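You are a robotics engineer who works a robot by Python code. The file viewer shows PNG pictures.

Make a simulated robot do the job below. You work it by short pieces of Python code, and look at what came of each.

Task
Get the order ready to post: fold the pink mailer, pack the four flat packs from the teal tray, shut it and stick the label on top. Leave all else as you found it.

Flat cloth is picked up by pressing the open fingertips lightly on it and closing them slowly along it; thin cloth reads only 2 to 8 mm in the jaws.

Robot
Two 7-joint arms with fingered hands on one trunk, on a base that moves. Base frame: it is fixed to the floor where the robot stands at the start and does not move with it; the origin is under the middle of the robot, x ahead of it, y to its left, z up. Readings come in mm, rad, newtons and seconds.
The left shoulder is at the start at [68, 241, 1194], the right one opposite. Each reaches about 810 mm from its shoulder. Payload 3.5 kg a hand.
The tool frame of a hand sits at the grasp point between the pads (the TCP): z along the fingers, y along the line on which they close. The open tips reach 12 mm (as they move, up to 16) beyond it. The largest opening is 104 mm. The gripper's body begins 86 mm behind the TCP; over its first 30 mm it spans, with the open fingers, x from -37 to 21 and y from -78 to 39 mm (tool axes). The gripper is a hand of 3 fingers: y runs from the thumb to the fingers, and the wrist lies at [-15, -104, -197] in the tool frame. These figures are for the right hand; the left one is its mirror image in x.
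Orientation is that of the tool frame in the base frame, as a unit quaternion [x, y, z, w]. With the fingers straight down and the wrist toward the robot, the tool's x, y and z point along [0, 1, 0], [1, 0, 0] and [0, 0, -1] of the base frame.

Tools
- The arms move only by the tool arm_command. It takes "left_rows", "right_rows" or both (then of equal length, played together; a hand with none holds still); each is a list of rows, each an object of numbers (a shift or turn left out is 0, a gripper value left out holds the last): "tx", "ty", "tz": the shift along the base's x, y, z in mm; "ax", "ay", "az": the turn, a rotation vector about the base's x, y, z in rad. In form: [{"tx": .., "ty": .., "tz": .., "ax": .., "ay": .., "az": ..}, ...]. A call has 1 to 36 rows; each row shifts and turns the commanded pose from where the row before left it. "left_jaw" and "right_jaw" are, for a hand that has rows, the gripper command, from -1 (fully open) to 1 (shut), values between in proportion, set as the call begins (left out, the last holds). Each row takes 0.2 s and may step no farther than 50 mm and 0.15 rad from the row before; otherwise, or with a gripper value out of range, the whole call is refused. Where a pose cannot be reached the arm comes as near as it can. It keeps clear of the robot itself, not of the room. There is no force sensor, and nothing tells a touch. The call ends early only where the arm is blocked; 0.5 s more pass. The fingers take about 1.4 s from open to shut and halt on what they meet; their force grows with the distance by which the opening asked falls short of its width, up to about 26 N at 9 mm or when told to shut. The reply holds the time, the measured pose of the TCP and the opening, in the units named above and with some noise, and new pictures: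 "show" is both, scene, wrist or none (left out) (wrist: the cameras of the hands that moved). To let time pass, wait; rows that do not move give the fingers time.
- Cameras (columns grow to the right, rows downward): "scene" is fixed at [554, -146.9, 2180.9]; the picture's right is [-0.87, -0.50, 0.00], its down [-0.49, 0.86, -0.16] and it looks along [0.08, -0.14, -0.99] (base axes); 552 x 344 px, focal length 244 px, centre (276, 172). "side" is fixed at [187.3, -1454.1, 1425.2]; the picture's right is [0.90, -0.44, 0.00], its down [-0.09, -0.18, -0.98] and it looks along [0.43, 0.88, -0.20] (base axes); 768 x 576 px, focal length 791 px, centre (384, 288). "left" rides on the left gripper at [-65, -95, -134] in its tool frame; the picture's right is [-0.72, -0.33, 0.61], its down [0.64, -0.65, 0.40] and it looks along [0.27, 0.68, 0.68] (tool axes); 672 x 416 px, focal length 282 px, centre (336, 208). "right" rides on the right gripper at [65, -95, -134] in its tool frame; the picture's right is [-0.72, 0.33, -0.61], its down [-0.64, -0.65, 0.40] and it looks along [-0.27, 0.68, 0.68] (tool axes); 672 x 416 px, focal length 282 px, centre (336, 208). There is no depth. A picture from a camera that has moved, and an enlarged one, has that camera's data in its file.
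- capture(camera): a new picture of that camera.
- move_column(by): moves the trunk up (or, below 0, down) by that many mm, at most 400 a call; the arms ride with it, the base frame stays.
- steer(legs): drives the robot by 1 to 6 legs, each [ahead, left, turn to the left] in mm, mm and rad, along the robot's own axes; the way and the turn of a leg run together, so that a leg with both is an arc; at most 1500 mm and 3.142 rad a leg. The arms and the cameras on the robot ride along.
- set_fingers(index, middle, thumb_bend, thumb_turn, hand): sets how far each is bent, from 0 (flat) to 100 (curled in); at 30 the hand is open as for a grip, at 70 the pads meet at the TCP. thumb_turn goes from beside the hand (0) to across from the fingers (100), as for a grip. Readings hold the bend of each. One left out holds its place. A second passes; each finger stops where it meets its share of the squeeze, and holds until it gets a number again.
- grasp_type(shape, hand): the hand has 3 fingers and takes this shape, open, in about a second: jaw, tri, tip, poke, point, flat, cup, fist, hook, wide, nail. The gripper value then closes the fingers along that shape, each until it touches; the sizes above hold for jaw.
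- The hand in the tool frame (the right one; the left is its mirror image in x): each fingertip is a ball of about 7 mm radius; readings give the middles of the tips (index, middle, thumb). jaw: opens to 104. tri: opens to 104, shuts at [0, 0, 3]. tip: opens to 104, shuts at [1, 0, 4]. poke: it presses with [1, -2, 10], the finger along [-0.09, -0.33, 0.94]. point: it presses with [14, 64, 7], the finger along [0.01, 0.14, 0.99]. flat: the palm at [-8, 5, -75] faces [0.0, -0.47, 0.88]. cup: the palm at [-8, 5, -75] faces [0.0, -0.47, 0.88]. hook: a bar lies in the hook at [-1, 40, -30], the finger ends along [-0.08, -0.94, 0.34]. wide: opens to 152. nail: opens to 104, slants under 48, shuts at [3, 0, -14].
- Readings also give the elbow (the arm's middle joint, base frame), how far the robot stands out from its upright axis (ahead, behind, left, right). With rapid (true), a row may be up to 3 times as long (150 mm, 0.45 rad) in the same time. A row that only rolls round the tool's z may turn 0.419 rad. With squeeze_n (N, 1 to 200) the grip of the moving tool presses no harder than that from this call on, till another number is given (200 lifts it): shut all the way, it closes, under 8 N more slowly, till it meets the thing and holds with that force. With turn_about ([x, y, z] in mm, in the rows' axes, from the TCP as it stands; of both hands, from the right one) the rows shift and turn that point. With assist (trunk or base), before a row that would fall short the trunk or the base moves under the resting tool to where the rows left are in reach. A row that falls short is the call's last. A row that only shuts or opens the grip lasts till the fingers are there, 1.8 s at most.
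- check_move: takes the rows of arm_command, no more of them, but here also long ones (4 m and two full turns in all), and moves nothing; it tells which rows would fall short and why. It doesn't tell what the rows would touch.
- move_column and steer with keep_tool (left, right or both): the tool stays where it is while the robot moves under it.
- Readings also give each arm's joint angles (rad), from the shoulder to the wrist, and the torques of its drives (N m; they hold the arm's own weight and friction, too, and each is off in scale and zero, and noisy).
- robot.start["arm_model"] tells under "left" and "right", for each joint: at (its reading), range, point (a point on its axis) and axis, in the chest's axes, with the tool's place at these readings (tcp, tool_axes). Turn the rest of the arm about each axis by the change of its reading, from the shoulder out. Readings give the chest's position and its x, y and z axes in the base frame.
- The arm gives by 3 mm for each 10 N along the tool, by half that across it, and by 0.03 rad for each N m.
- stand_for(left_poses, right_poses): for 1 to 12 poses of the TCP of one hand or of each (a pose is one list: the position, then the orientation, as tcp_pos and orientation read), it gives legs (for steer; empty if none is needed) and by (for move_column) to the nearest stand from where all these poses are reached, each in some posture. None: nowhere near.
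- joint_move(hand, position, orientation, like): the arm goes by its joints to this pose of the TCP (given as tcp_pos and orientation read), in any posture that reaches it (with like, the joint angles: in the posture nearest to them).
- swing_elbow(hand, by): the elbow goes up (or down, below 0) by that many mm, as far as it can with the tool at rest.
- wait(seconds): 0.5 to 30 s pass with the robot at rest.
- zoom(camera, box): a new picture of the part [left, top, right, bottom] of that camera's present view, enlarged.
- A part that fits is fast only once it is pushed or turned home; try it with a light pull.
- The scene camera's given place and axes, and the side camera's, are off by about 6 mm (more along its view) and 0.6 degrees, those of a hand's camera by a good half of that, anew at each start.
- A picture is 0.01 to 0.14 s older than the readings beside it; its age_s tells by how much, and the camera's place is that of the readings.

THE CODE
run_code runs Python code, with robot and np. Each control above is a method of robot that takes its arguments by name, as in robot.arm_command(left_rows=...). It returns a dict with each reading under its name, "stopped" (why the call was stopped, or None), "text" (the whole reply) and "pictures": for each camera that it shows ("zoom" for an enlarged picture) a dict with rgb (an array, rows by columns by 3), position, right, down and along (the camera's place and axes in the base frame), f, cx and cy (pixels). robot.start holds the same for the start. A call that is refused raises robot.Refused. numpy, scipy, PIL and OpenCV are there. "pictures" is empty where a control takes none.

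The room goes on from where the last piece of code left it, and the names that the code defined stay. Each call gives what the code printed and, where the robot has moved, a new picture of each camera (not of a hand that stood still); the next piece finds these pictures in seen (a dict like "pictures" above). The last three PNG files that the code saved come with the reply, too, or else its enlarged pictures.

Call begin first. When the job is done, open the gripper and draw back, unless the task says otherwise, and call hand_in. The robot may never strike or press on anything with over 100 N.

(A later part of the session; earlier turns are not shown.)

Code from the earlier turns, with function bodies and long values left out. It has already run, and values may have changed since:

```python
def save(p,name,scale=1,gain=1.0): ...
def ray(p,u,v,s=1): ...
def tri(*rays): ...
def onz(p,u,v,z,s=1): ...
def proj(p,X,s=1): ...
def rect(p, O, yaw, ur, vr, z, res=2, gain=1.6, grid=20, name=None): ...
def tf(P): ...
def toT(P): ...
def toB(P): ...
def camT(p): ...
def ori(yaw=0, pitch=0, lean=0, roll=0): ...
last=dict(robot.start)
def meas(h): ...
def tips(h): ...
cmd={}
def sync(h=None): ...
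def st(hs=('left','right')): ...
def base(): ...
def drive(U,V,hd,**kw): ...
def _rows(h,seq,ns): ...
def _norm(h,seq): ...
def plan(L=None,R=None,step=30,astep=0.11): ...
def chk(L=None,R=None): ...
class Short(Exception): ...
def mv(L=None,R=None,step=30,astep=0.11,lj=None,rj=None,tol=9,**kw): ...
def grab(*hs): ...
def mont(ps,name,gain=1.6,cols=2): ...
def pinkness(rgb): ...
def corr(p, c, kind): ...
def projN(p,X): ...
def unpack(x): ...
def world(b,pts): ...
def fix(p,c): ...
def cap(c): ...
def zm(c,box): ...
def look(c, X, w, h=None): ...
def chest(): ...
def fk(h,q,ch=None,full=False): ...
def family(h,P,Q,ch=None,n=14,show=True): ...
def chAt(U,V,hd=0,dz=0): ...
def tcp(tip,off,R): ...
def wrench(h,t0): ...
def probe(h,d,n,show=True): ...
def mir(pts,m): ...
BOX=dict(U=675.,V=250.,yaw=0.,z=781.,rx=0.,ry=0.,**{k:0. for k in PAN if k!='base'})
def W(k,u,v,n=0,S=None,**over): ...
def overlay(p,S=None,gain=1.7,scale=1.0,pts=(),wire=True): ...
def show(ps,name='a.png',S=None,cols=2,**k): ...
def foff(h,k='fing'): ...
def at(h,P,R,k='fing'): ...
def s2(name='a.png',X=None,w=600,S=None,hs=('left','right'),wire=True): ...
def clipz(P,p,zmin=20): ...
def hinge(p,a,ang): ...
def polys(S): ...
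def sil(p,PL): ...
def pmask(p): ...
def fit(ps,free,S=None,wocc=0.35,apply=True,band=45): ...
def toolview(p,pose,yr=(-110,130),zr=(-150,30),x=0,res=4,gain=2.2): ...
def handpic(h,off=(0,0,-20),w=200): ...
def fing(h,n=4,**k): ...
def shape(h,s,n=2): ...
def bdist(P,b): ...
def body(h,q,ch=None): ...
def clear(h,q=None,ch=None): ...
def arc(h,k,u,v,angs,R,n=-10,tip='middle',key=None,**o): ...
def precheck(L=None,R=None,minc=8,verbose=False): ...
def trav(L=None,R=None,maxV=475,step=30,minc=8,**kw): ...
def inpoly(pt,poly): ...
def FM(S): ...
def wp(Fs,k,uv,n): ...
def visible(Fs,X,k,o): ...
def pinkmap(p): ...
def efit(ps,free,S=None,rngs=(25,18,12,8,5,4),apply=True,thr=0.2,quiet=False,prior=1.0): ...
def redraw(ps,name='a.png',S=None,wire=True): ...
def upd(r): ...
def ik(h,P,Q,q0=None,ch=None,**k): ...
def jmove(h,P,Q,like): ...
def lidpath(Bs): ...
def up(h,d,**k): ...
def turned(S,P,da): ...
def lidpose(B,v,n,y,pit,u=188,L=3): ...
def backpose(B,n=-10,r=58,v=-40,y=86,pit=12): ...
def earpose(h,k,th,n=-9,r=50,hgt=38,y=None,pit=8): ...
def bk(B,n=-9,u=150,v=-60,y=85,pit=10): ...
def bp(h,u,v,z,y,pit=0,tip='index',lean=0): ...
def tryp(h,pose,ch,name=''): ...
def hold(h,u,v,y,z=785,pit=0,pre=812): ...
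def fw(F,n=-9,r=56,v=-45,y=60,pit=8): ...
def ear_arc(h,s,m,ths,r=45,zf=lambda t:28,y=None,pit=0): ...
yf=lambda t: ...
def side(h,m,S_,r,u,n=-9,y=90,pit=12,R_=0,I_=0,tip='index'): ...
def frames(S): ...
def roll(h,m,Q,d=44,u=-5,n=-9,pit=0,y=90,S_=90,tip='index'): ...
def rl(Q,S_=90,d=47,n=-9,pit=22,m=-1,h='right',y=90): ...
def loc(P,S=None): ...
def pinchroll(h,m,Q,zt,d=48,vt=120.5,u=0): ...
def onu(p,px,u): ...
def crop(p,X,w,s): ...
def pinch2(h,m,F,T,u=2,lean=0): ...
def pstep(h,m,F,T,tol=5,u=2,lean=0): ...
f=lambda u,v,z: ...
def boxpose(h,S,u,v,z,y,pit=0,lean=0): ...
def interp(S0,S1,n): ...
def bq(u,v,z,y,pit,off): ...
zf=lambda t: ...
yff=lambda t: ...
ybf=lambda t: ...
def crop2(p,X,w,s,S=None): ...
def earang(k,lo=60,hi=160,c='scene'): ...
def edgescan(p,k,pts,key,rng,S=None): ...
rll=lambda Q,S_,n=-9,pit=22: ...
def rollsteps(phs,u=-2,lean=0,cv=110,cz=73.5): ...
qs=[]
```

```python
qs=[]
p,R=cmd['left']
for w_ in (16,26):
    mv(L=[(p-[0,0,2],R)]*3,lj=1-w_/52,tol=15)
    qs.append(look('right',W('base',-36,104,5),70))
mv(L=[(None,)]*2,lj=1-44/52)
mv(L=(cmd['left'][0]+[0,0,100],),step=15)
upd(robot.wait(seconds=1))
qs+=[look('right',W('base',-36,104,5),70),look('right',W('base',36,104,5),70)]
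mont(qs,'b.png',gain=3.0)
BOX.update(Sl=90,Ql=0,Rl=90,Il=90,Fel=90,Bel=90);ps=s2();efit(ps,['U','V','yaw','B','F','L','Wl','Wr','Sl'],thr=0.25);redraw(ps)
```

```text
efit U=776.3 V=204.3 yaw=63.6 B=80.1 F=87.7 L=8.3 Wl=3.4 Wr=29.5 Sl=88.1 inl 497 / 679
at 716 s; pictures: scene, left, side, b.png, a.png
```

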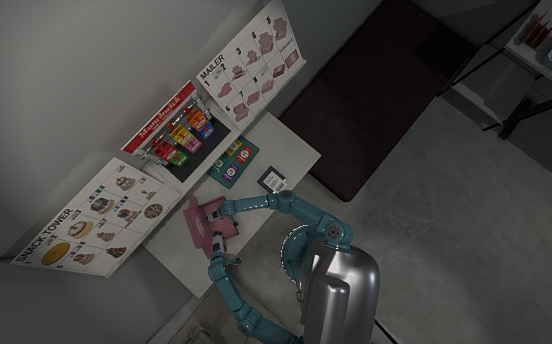

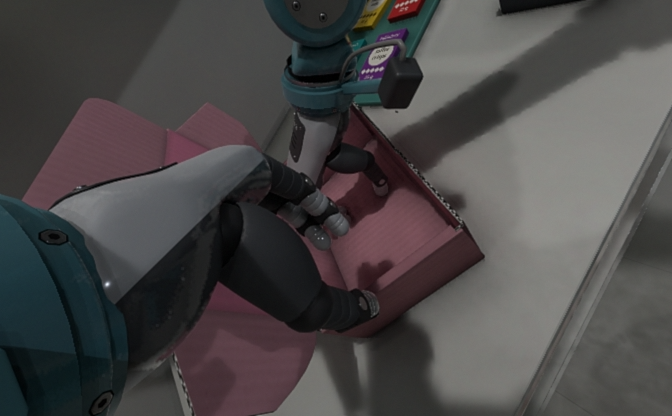

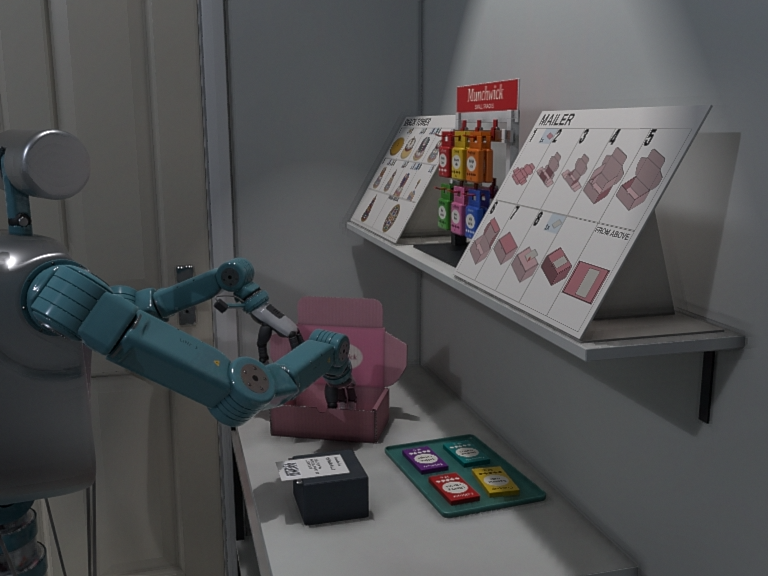

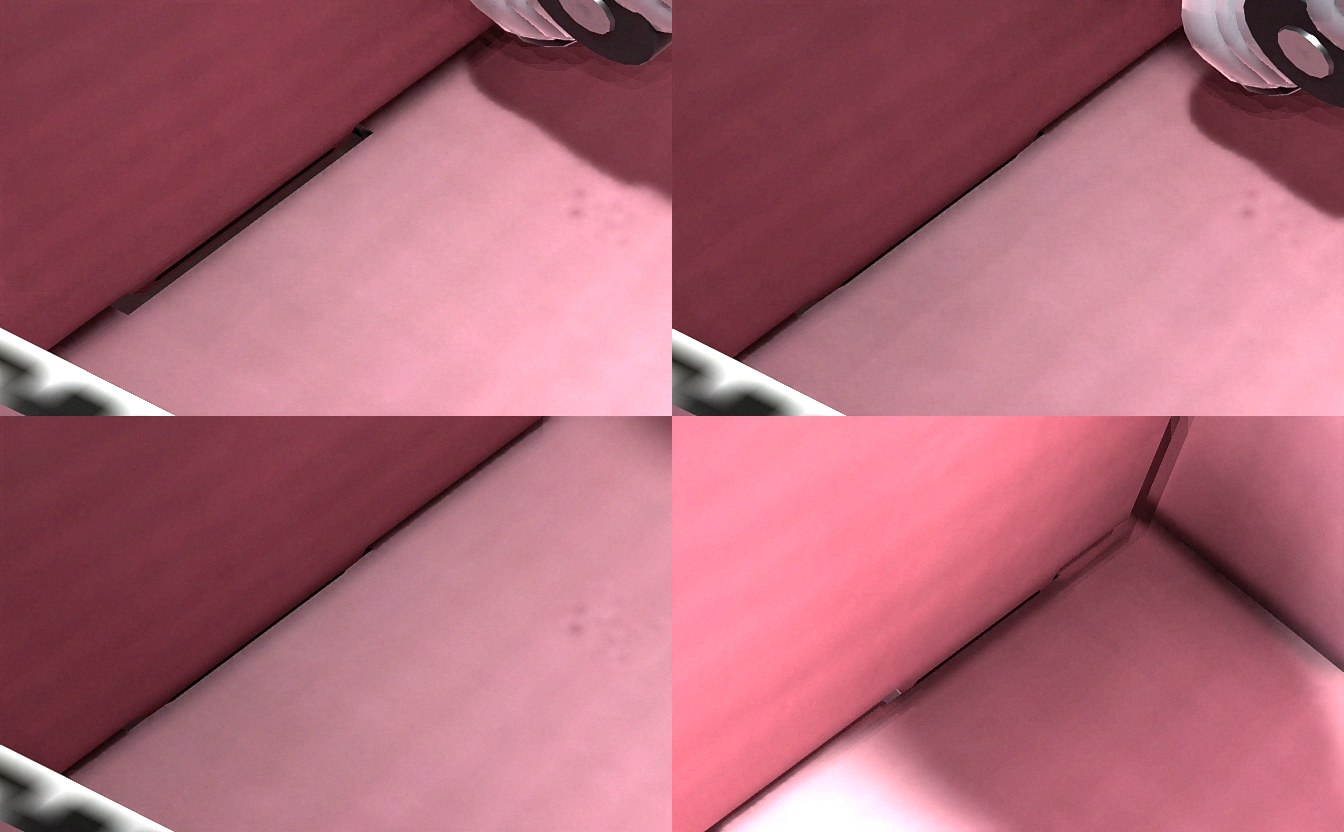

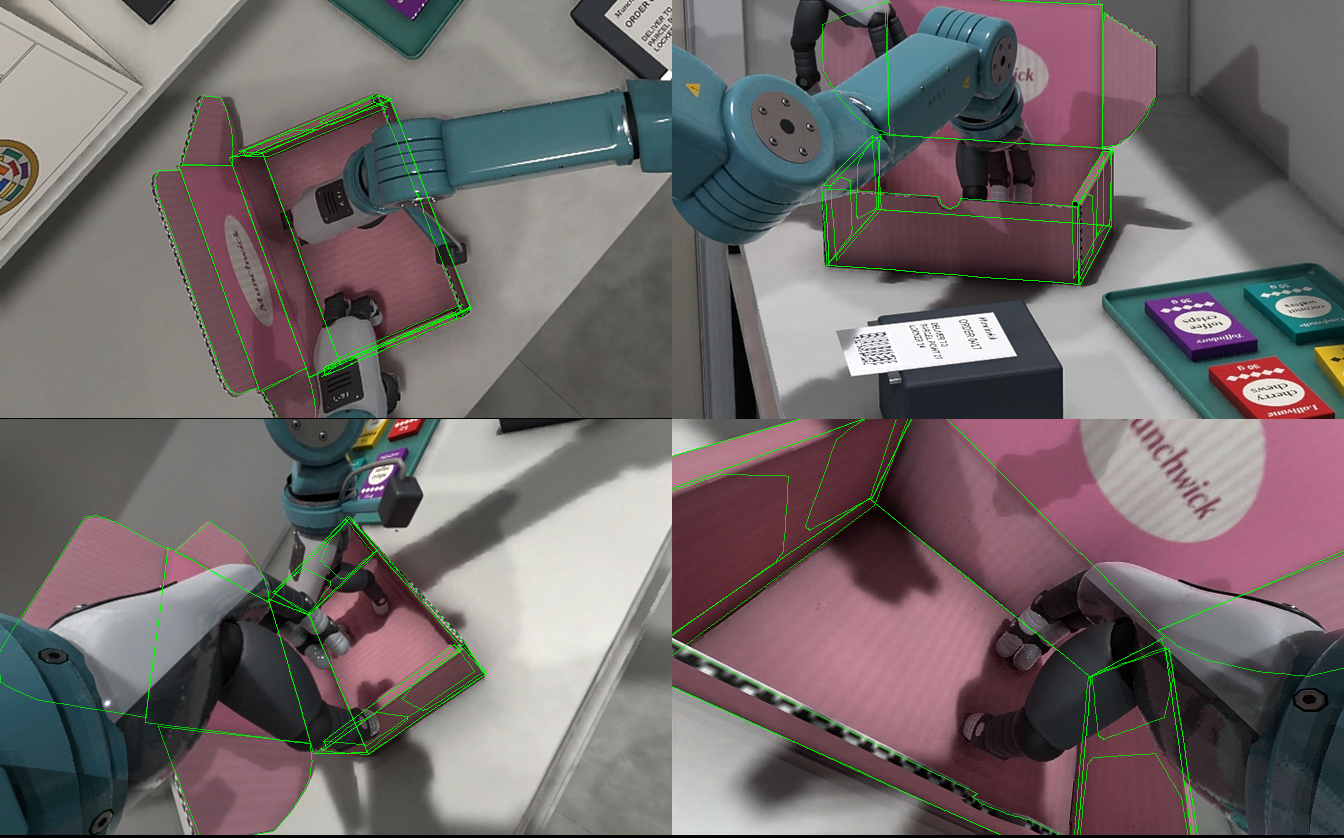

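```python
trav(L=[(W('base',0,230,130),ori(BOX['yaw']-88,5))],maxV=480)
shape('left','point');fing('left',index=0)
BOX.update(B=86,L=1,Wl=0,Sl=90);ps=s2();efit(ps,['U','V','yaw','B','F','L','Wl','Wr'],thr=0.25);redraw(ps,'b.png')
OFFI={'left':np.array([-12,96,-24.]),'right':np.array([12,96,-24.])}
def wingp(h,m,th,b,a=64,n=-10,y=90,pit=0,**ov):
    k='Wl' if m>0 else 'Wr';R=ori(BOX['yaw']-m*y,pit)
    return (tcp(W(k,139+a,m*(101.5+b),n,**{k:th},**ov),OFFI[h],R),R)
bf=lambda t:np.interp(t,[0,60,90,135],[53,45,45,50])
p0=[bp('left',105,215,135,-88,0),wingp('left',1,0,53,n=-20,y=88)]
pa=[wingp('left',1,t,bf(t),y=88) for t in range(0,121,10)]
precheck(L=p0+pa,verbose=True)
trav(L=p0[:1],maxV=480);mv(L=p0[1],step=12)
mv(L=pa[:7],step=6);print(loc(tips('left'))[0],last['left_bend'])
BOX.update(Wl=55,L=8);ps=s2();efit(ps,['U','V','yaw','B','L','Wl'],thr=0.25);redraw(ps)
```

```text
{'left': ((62, 'wall', 'elbow'), [239.0, 479.0, 968.0])}
left bend [0.0, 100.0, 99.0, 87.0] [[-10.9, 96.6, -25.3], [10.0, -7.7, -57.0], [-17.8, 30.5, -27.1]]
efit U=776.6 V=205.4 yaw=63.7 B=79.9 F=87.0 L=8.9 Wl=4.3(+-2) Wr=30.2 inl 514 / 701
Traceback (most recent call last):
  File "code137", line 11, in <module>
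    precheck(L=p0+pa,verbose=True)
    ~~~~~~~~^^^^^^^^^^^^^^^^^^^^^^
  File "code36", line 8, in precheck
    if c[0]<minc: raise Short(f'clearance {h} {c} at {P}')
                  ^^^^^^^^^^^^^^^^^^^^^^^^^^^^^^^^^^^^^^^^
Short: clearance left (-10, 'handle', 'fore') at [546.8 444.5 890.7]
at 723 s; pictures: scene, left, side, a.png, b.png
```

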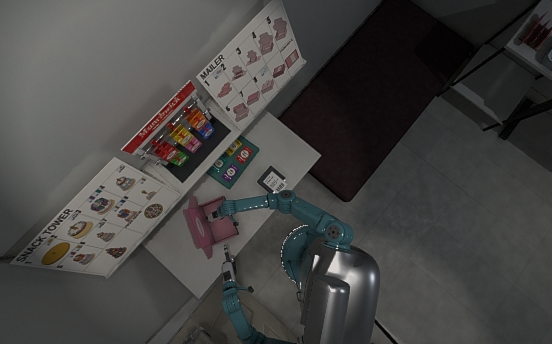

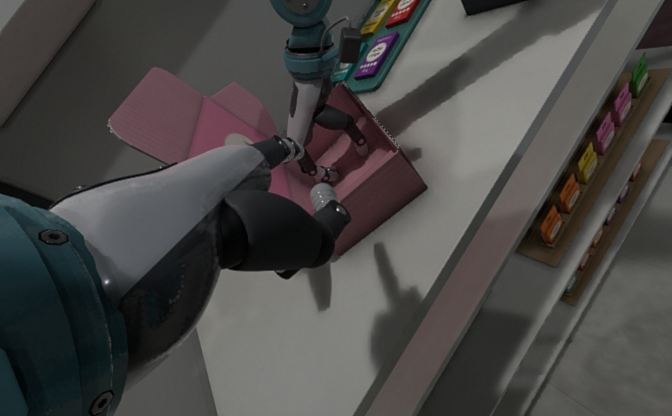

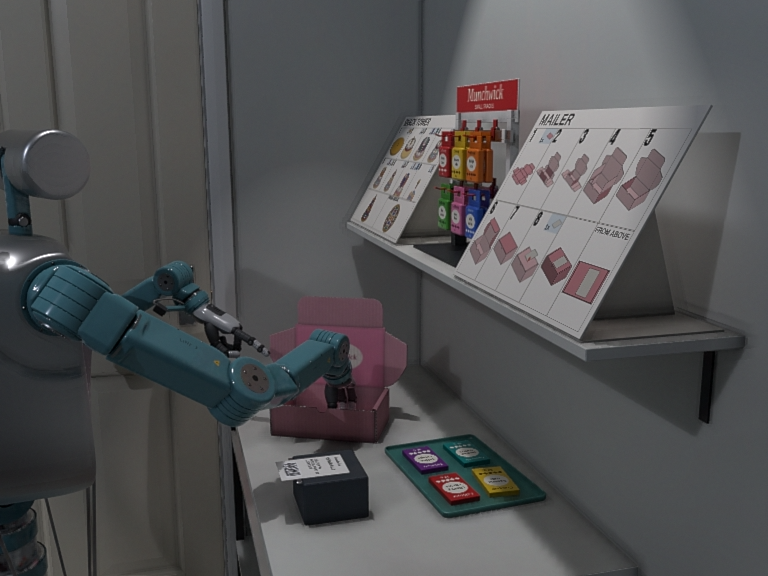

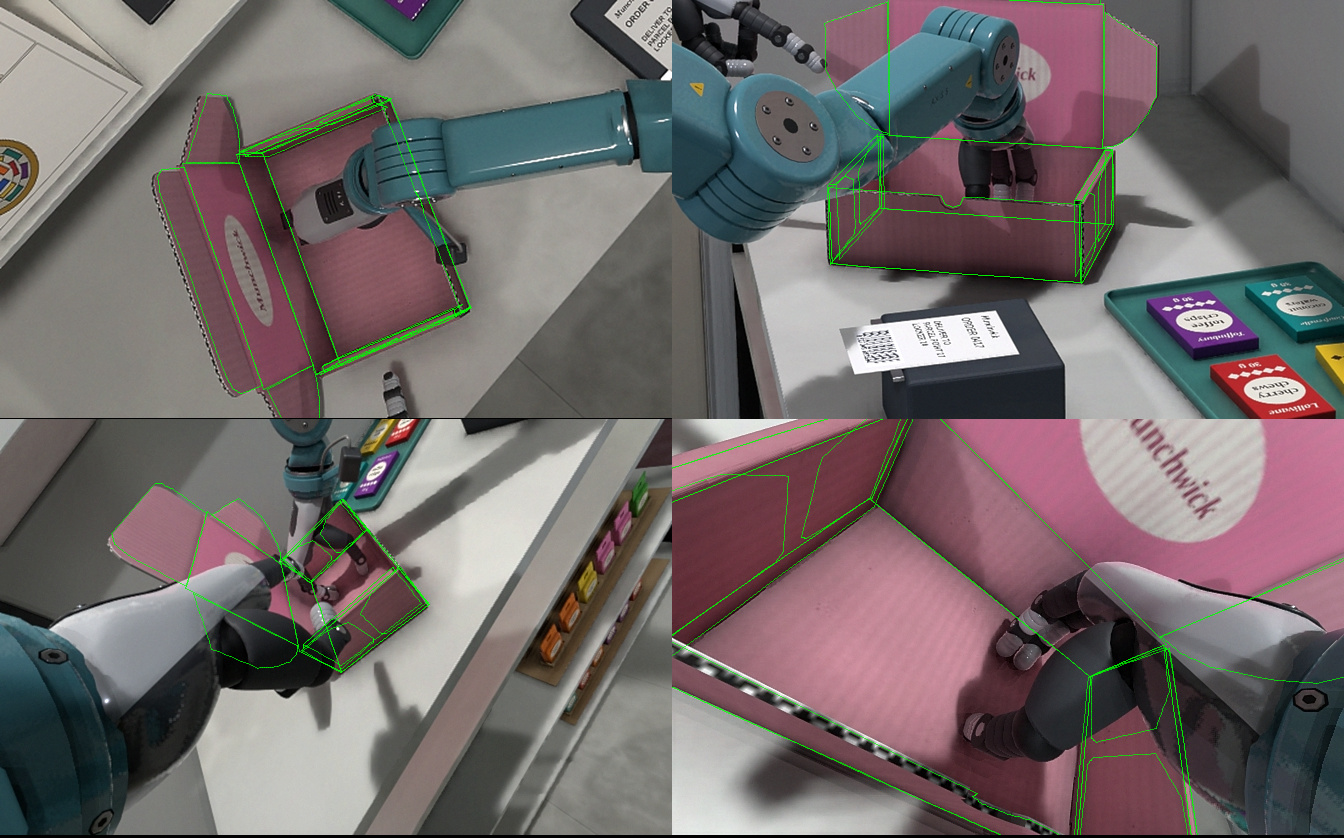

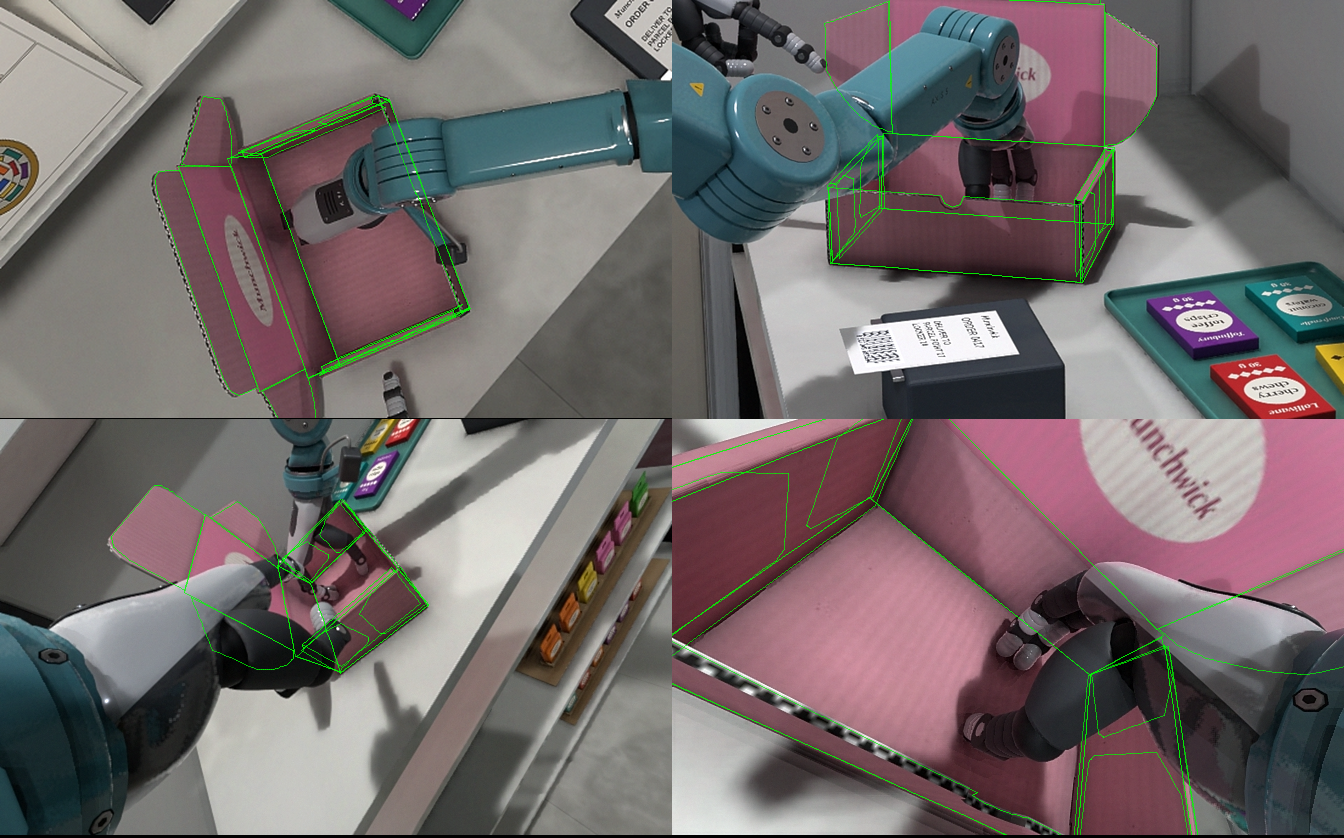

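```python
BOX.update(B=87,L=0.5,Wl=1)
upd(robot.swing_elbow(hand='left',by=-45));print(toT(last['left_elbow']))
for y in (86,82,78):
    p0=[bp('left',50,182,135,-y,0),bp('left',98,182,135,-y,0),wingp('left',1,0,53,n=-18,y=y)]
    pa=[wingp('left',1,t,bf(t),y=y) for t in range(0,121,10)]
    try: precheck(L=p0+pa,verbose=True,minc=12);print(y,'ok')
    except Exception as e: print(y,e)
```

```text
[249.1 417.7 925.7]
left min clear (29, 'handle', 'fore') margin 23 end elbow [294. 405. 957.] [ 53.   5. -31.  90.  36. -87.  -9.]
86 ok
left min clear (39, 'handle', 'fore') margin 22 end elbow [291. 399. 951.] [ 51.   5. -32.  93.  32. -88.  -4.]
82 ok
left min clear (50, 'handle', 'fore') margin 21 end elbow [289. 393. 947.] [ 50.   4. -33.  95.  29. -89.   1.]
78 ok
at 724 s; pictures: scene, side
```

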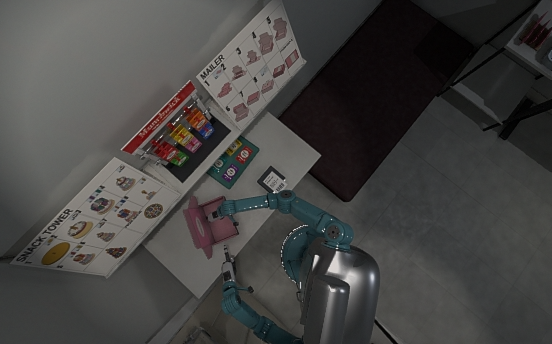

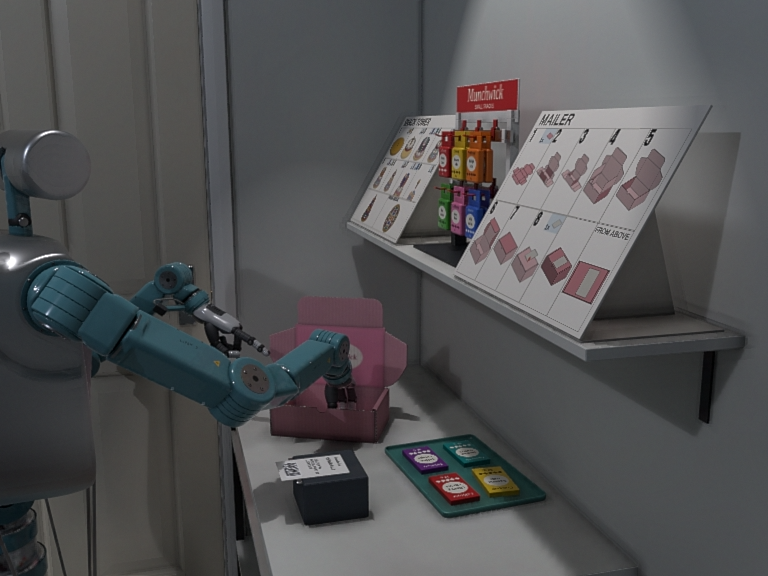

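```python
y=85
p0=[bp('left',50,182,135,-y,0),bp('left',98,182,135,-y,0),wingp('left',1,0,53,n=-18,y=y)]
pa=[wingp('left',1,t,bf(t),y=y) for t in range(0,121,10)]
trav(L=p0[:2],maxV=480,minc=12);mv(L=p0[2],step=12);print(clear('left'))
mv(L=pa[:7],step=6);print(loc(tips('left'))[0],last['left_bend'])
S=dict(BOX,Wl=50,L=8);ps=s2(S=S);S.update(efit(ps,['U','V','yaw','L','Wl'],thr=0.25,S=S,apply=False));redraw(ps,S=S)
```

```text
{'left': ((28, 'handle', 'fore'), [233.0, 469.0, 950.0])}
(43, 'handle', 'fore')
[ 39.9 137.1 134.3] [3.0, 100.0, 99.0, 87.0]
efit U=776.6 V=205.2 yaw=63.5 L=16.4 Wl=27.4 inl 448 / 662
at 730 s; pictures: scene, left, side, a.png
```

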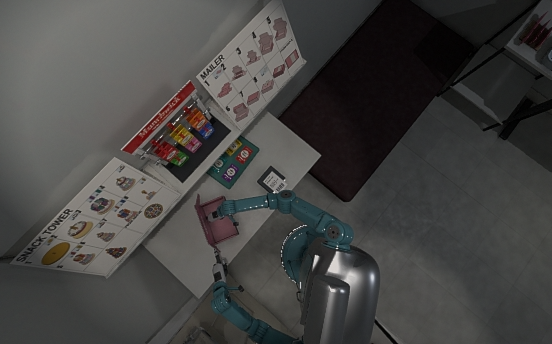

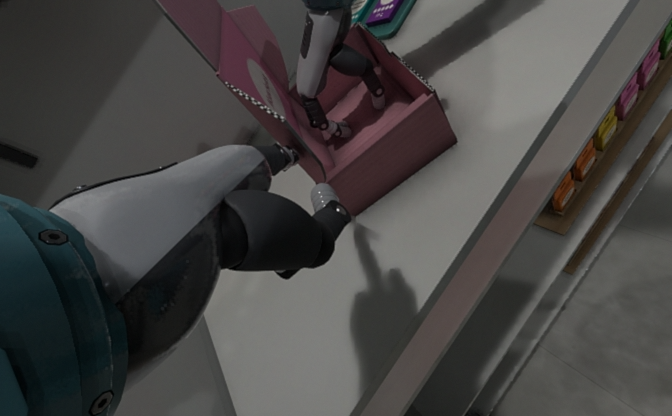

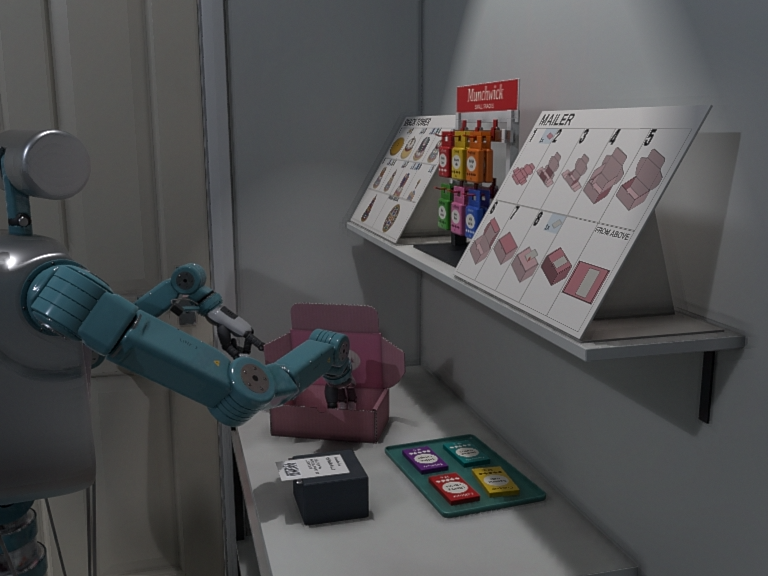

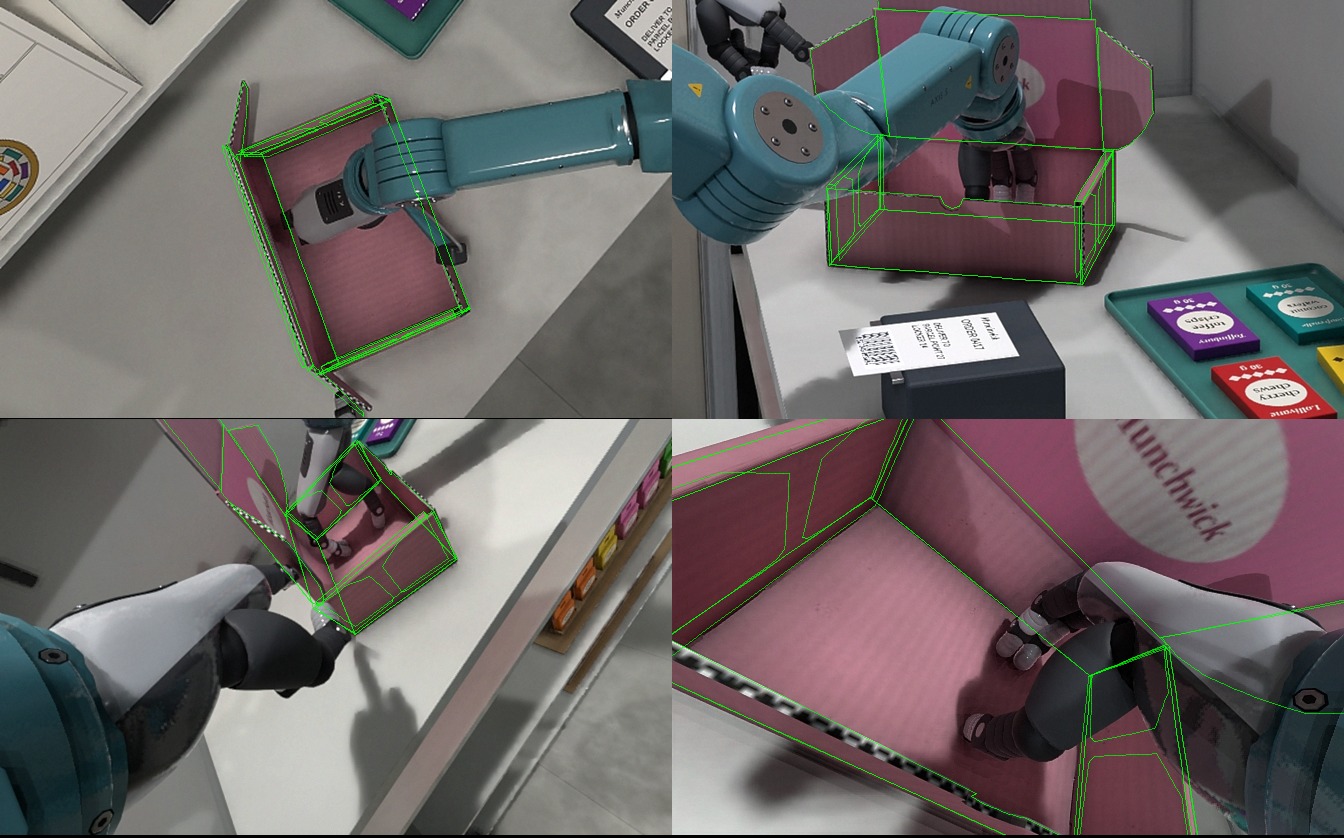

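```python
Lf=lambda t:np.interp(t,[30,50,70,90,110],[17,16,11,4,0]);bf2=lambda t:np.interp(t,[30,60,90,135],[42,44,46,51])
def wfit(k,th,L):
    best=None
    S=dict(BOX,**{k:th,'L':L});ps=s2(S=S);S.update(efit(ps,['L',k],thr=0.25,S=S,apply=False));return ps,S
mv(L=[wingp('left',1,t,bf2(t),y=y,L=Lf(t)) for t in range(40,91,10)],step=6);print(loc(tips('left'))[0],last['left_bend'])
ps,S=wfit('Wl',80,6);redraw(ps,'b.png',S=S)
mv(L=[wingp('left',1,t,bf2(t),y=y,L=Lf(t)) for t in range(100,126,8)],step=6);print(loc(tips('left'))[0],last['left_bend'])
ps,S=wfit('Wl',115,-3);redraw(ps,S=S)
```

```text
[ 21.7 116.8 130.3] [5.0, 100.0, 99.0, 87.0]
efit L=3.5 Wl=79.0 inl 482 / 685
[ 21.6  77.3 144.3] [0.0, 100.0, 99.0, 87.0]
efit L=-11.6 Wl=117.3(+-2) inl 419 / 660
at 737 s; pictures: scene, left, side, b.png, a.png
```

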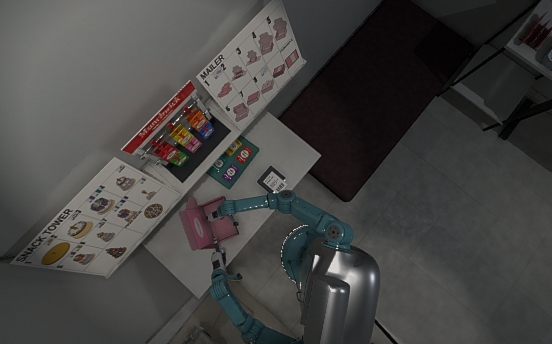

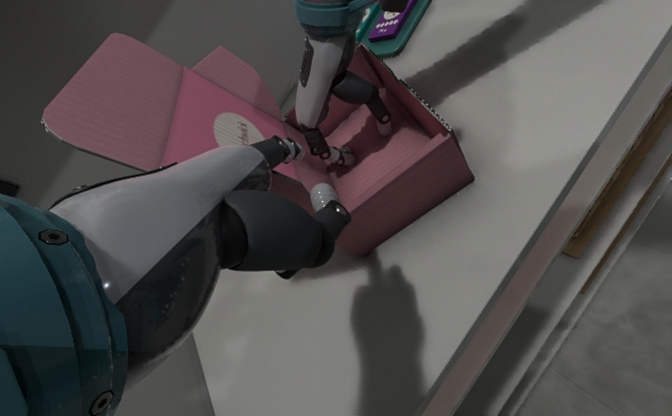

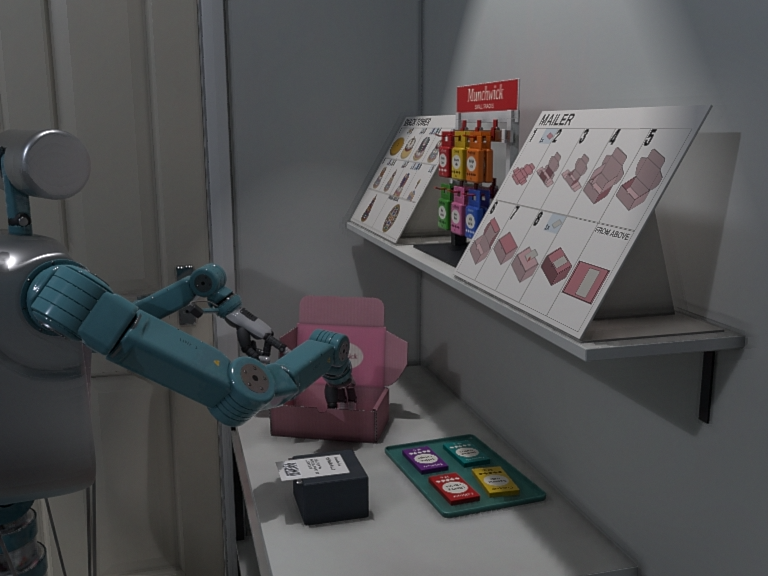

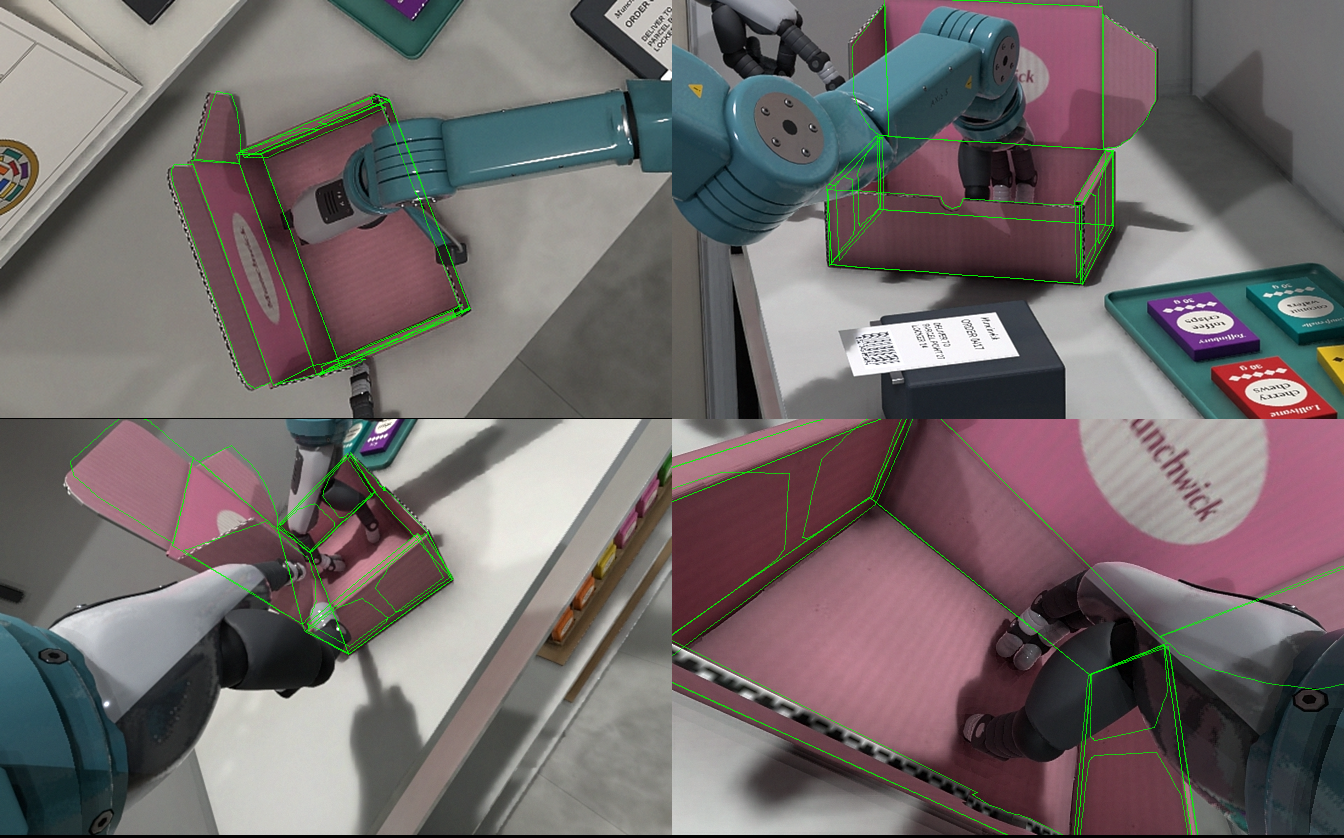

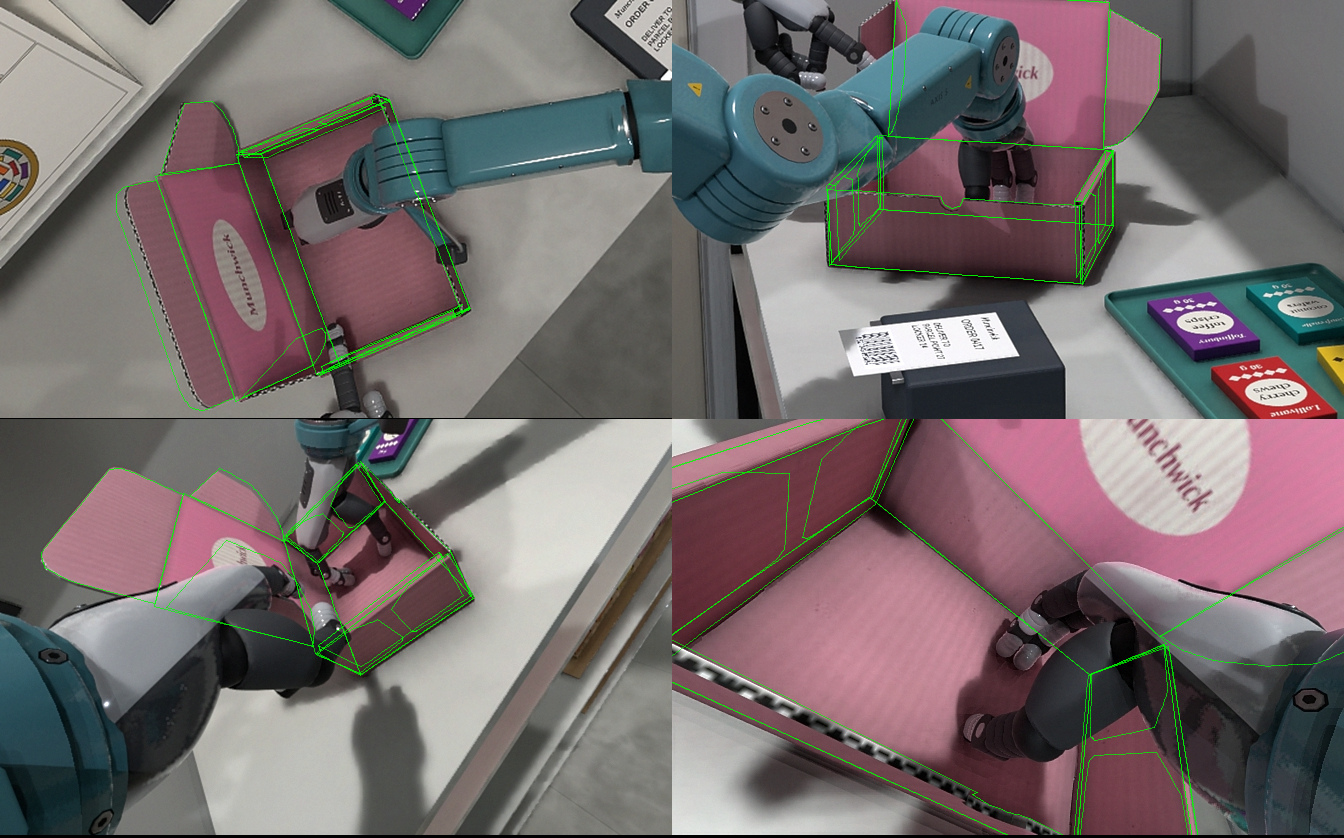

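```python
udir=W('base',1,0,0)-W('base',0,0,0);vdir=W('base',0,1,0)-W('base',0,0,0)
save(look('scene',W('base',50,90,140),100),'b.png',2,2)
mv(L=[(cmd['left'][0]+vdir*60,),(cmd['left'][0]+vdir*100-udir*10,)],step=10)
def wingang(k,lo=20,hi=150,S=None,c='scene'):
    m=1 if k=='Wl' else -1;p=look(c,W('L',220,m*110,S=S),100)
    return edgescan(p,k,[(265,m*108),(245,m*161)],k,np.arange(lo,hi,1.),S=S)
S=dict(BOX,Wl=65,L=-2);ps=s2(S=S);S.update(efit(ps,['L','Wl','T'],thr=0.25,S=S,apply=False));print(wingang('Wl',S=S));redraw(ps,S=S)
```

```text
efit L=-7.1 Wl=62.9 T=6.9 inl 534 / 760
(52.0, 0.0)
at 739 s; pictures: scene, left, side, b.png, a.png
```

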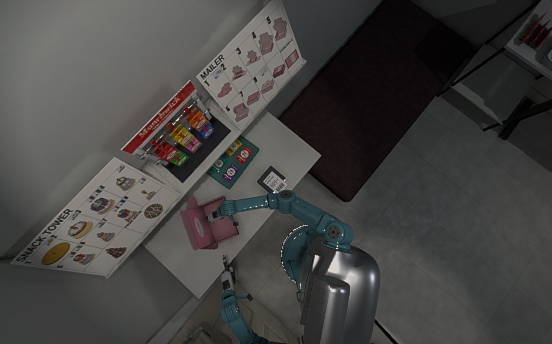

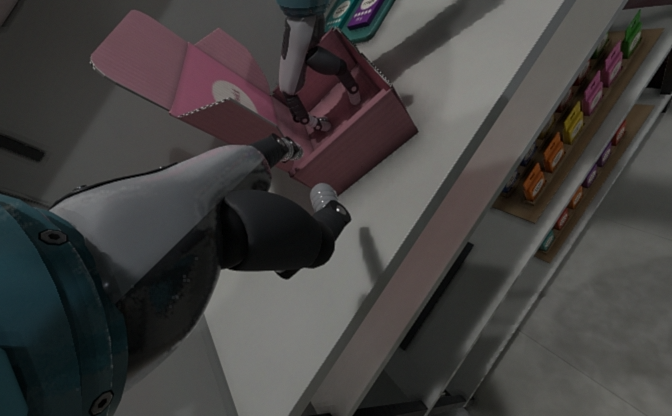

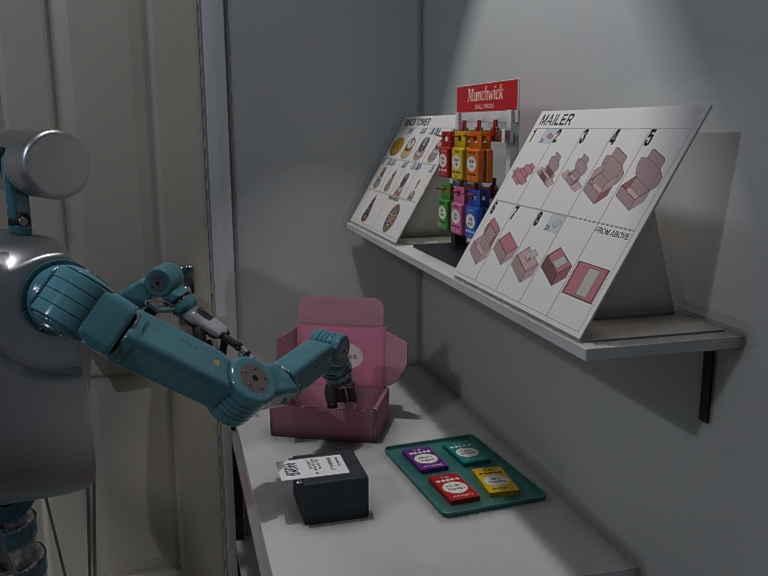

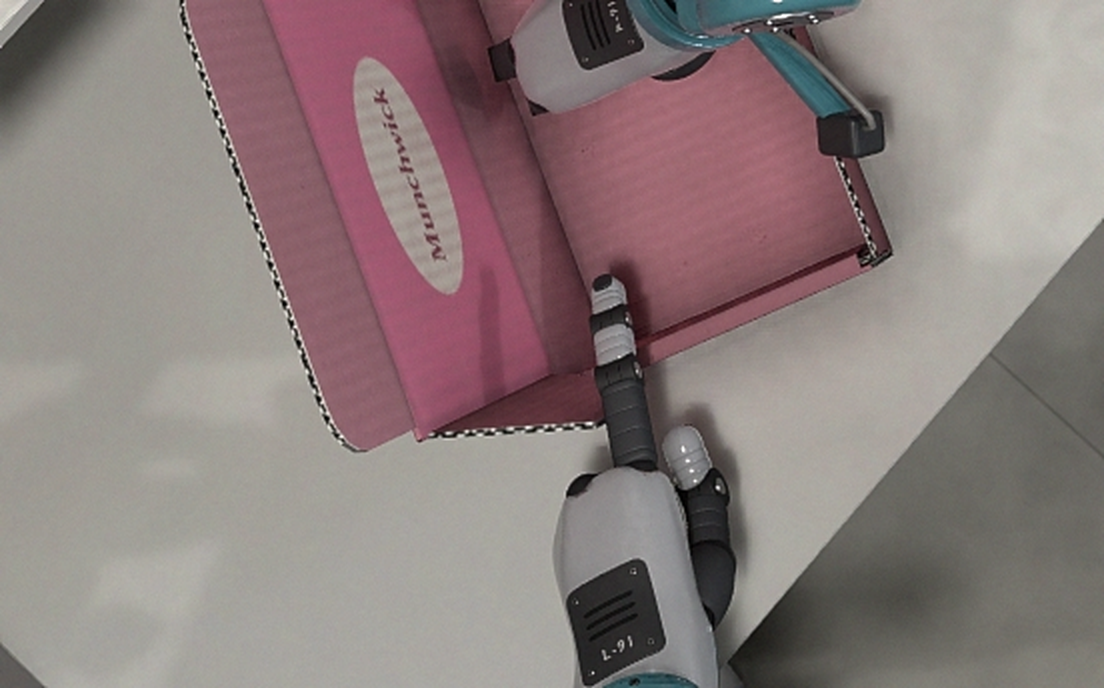

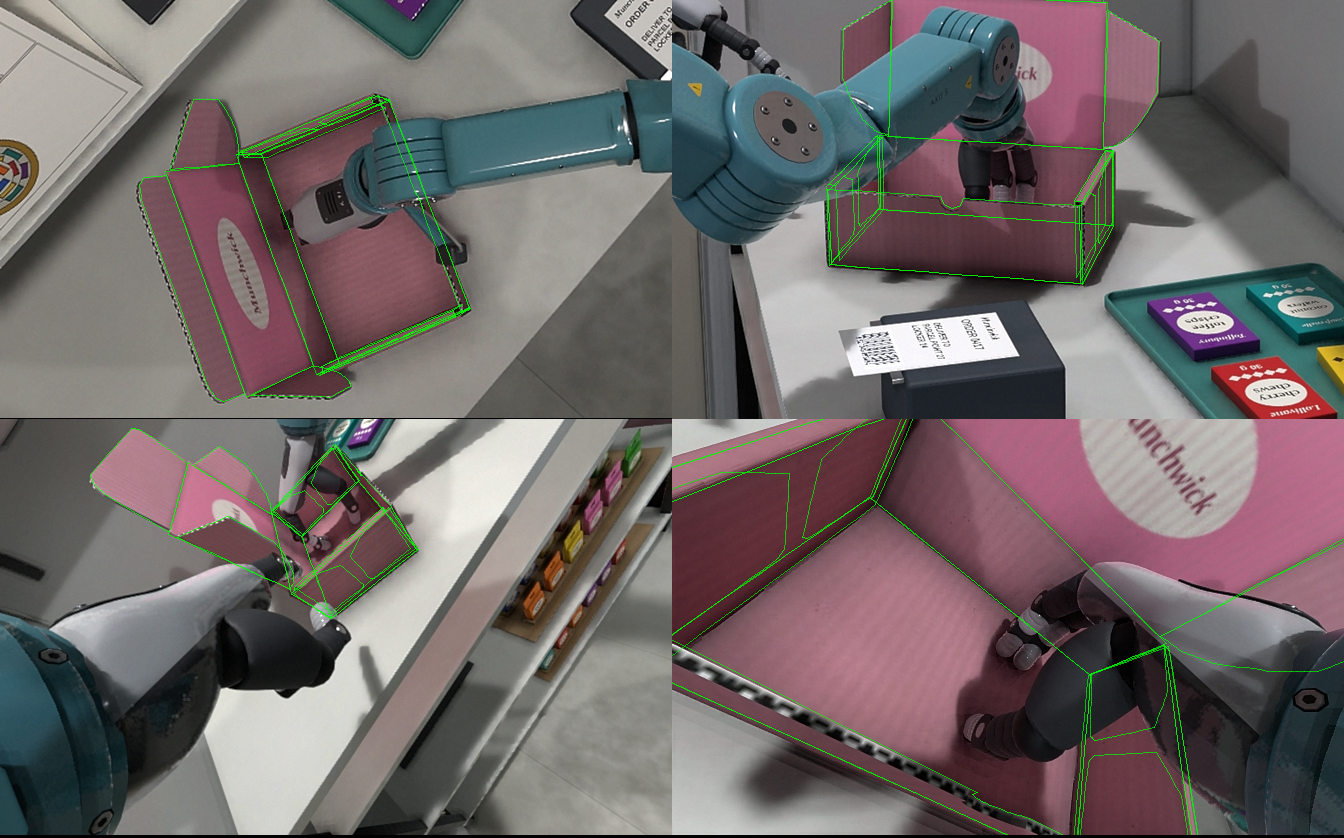

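```python
BOX.update(Wl=63,L=-5,T=0)
Lg=lambda t:np.interp(t,[63,80,95,110,120,135,142],[-4,0,-2,-8,-14,-22,-25]);yg=lambda t:np.interp(t,[63,90,135],[88,82,58])
wp_=lambda t,n=-10:wingp('left',1,t,41,a=54,n=n,y=yg(t),pit=18,L=Lg(t))
pa=[wp_(63,-25)]+[wp_(t) for t in (63,72,80,88,96,104,112,120,127,134)]
precheck(L=pa,verbose=True)
mv(L=pa[0],step=15);mv(L=pa[1:8],step=6);print(loc(tips('left'))[0],last['left_bend'])
def wlook(k,th,L,name):
    S=dict(BOX,**{k:th,'L':L});ps=s2(S=S);S.update(efit(ps,['L'],thr=0.25,S=S,apply=False));a=wingang(k,th-35,th+25,S=S);print(a);S[k]=a[0]
    m=1 if k=='Wl' else -1;X=W('L',200,m*80,S=S)
    mont([crop2(look('scene',X,100),X,200,600,S),overlay(ps[2 if m>0 else 3],S,gain=1.8)],name);return S
S=wlook('Wl',110,-8,'b.png')
mv(L=pa[8:10],step=5);print(loc(tips('left'))[0],last['left_bend'])
S=wlook('Wl',125,-17,'a.png')
```

```text
left min clear (48, 'handle', 'fore') margin 27 end elbow [240. 367. 903.] [ 37.   4. -37. 101.   3. -68.  21.]
[ 44.9  96.6 142. ] [0.0, 100.0, 99.0, 87.0]
efit L=-7.2 inl 489 / 743
(110.0, 0.121)
[ 60.2  94.7 129.4] [5.0, 100.0, 99.0, 87.0]
efit L=-12.1 inl 514 / 763
(124.0, 0.06)
at 747 s; pictures: scene, left, side, b.png, a.png
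```

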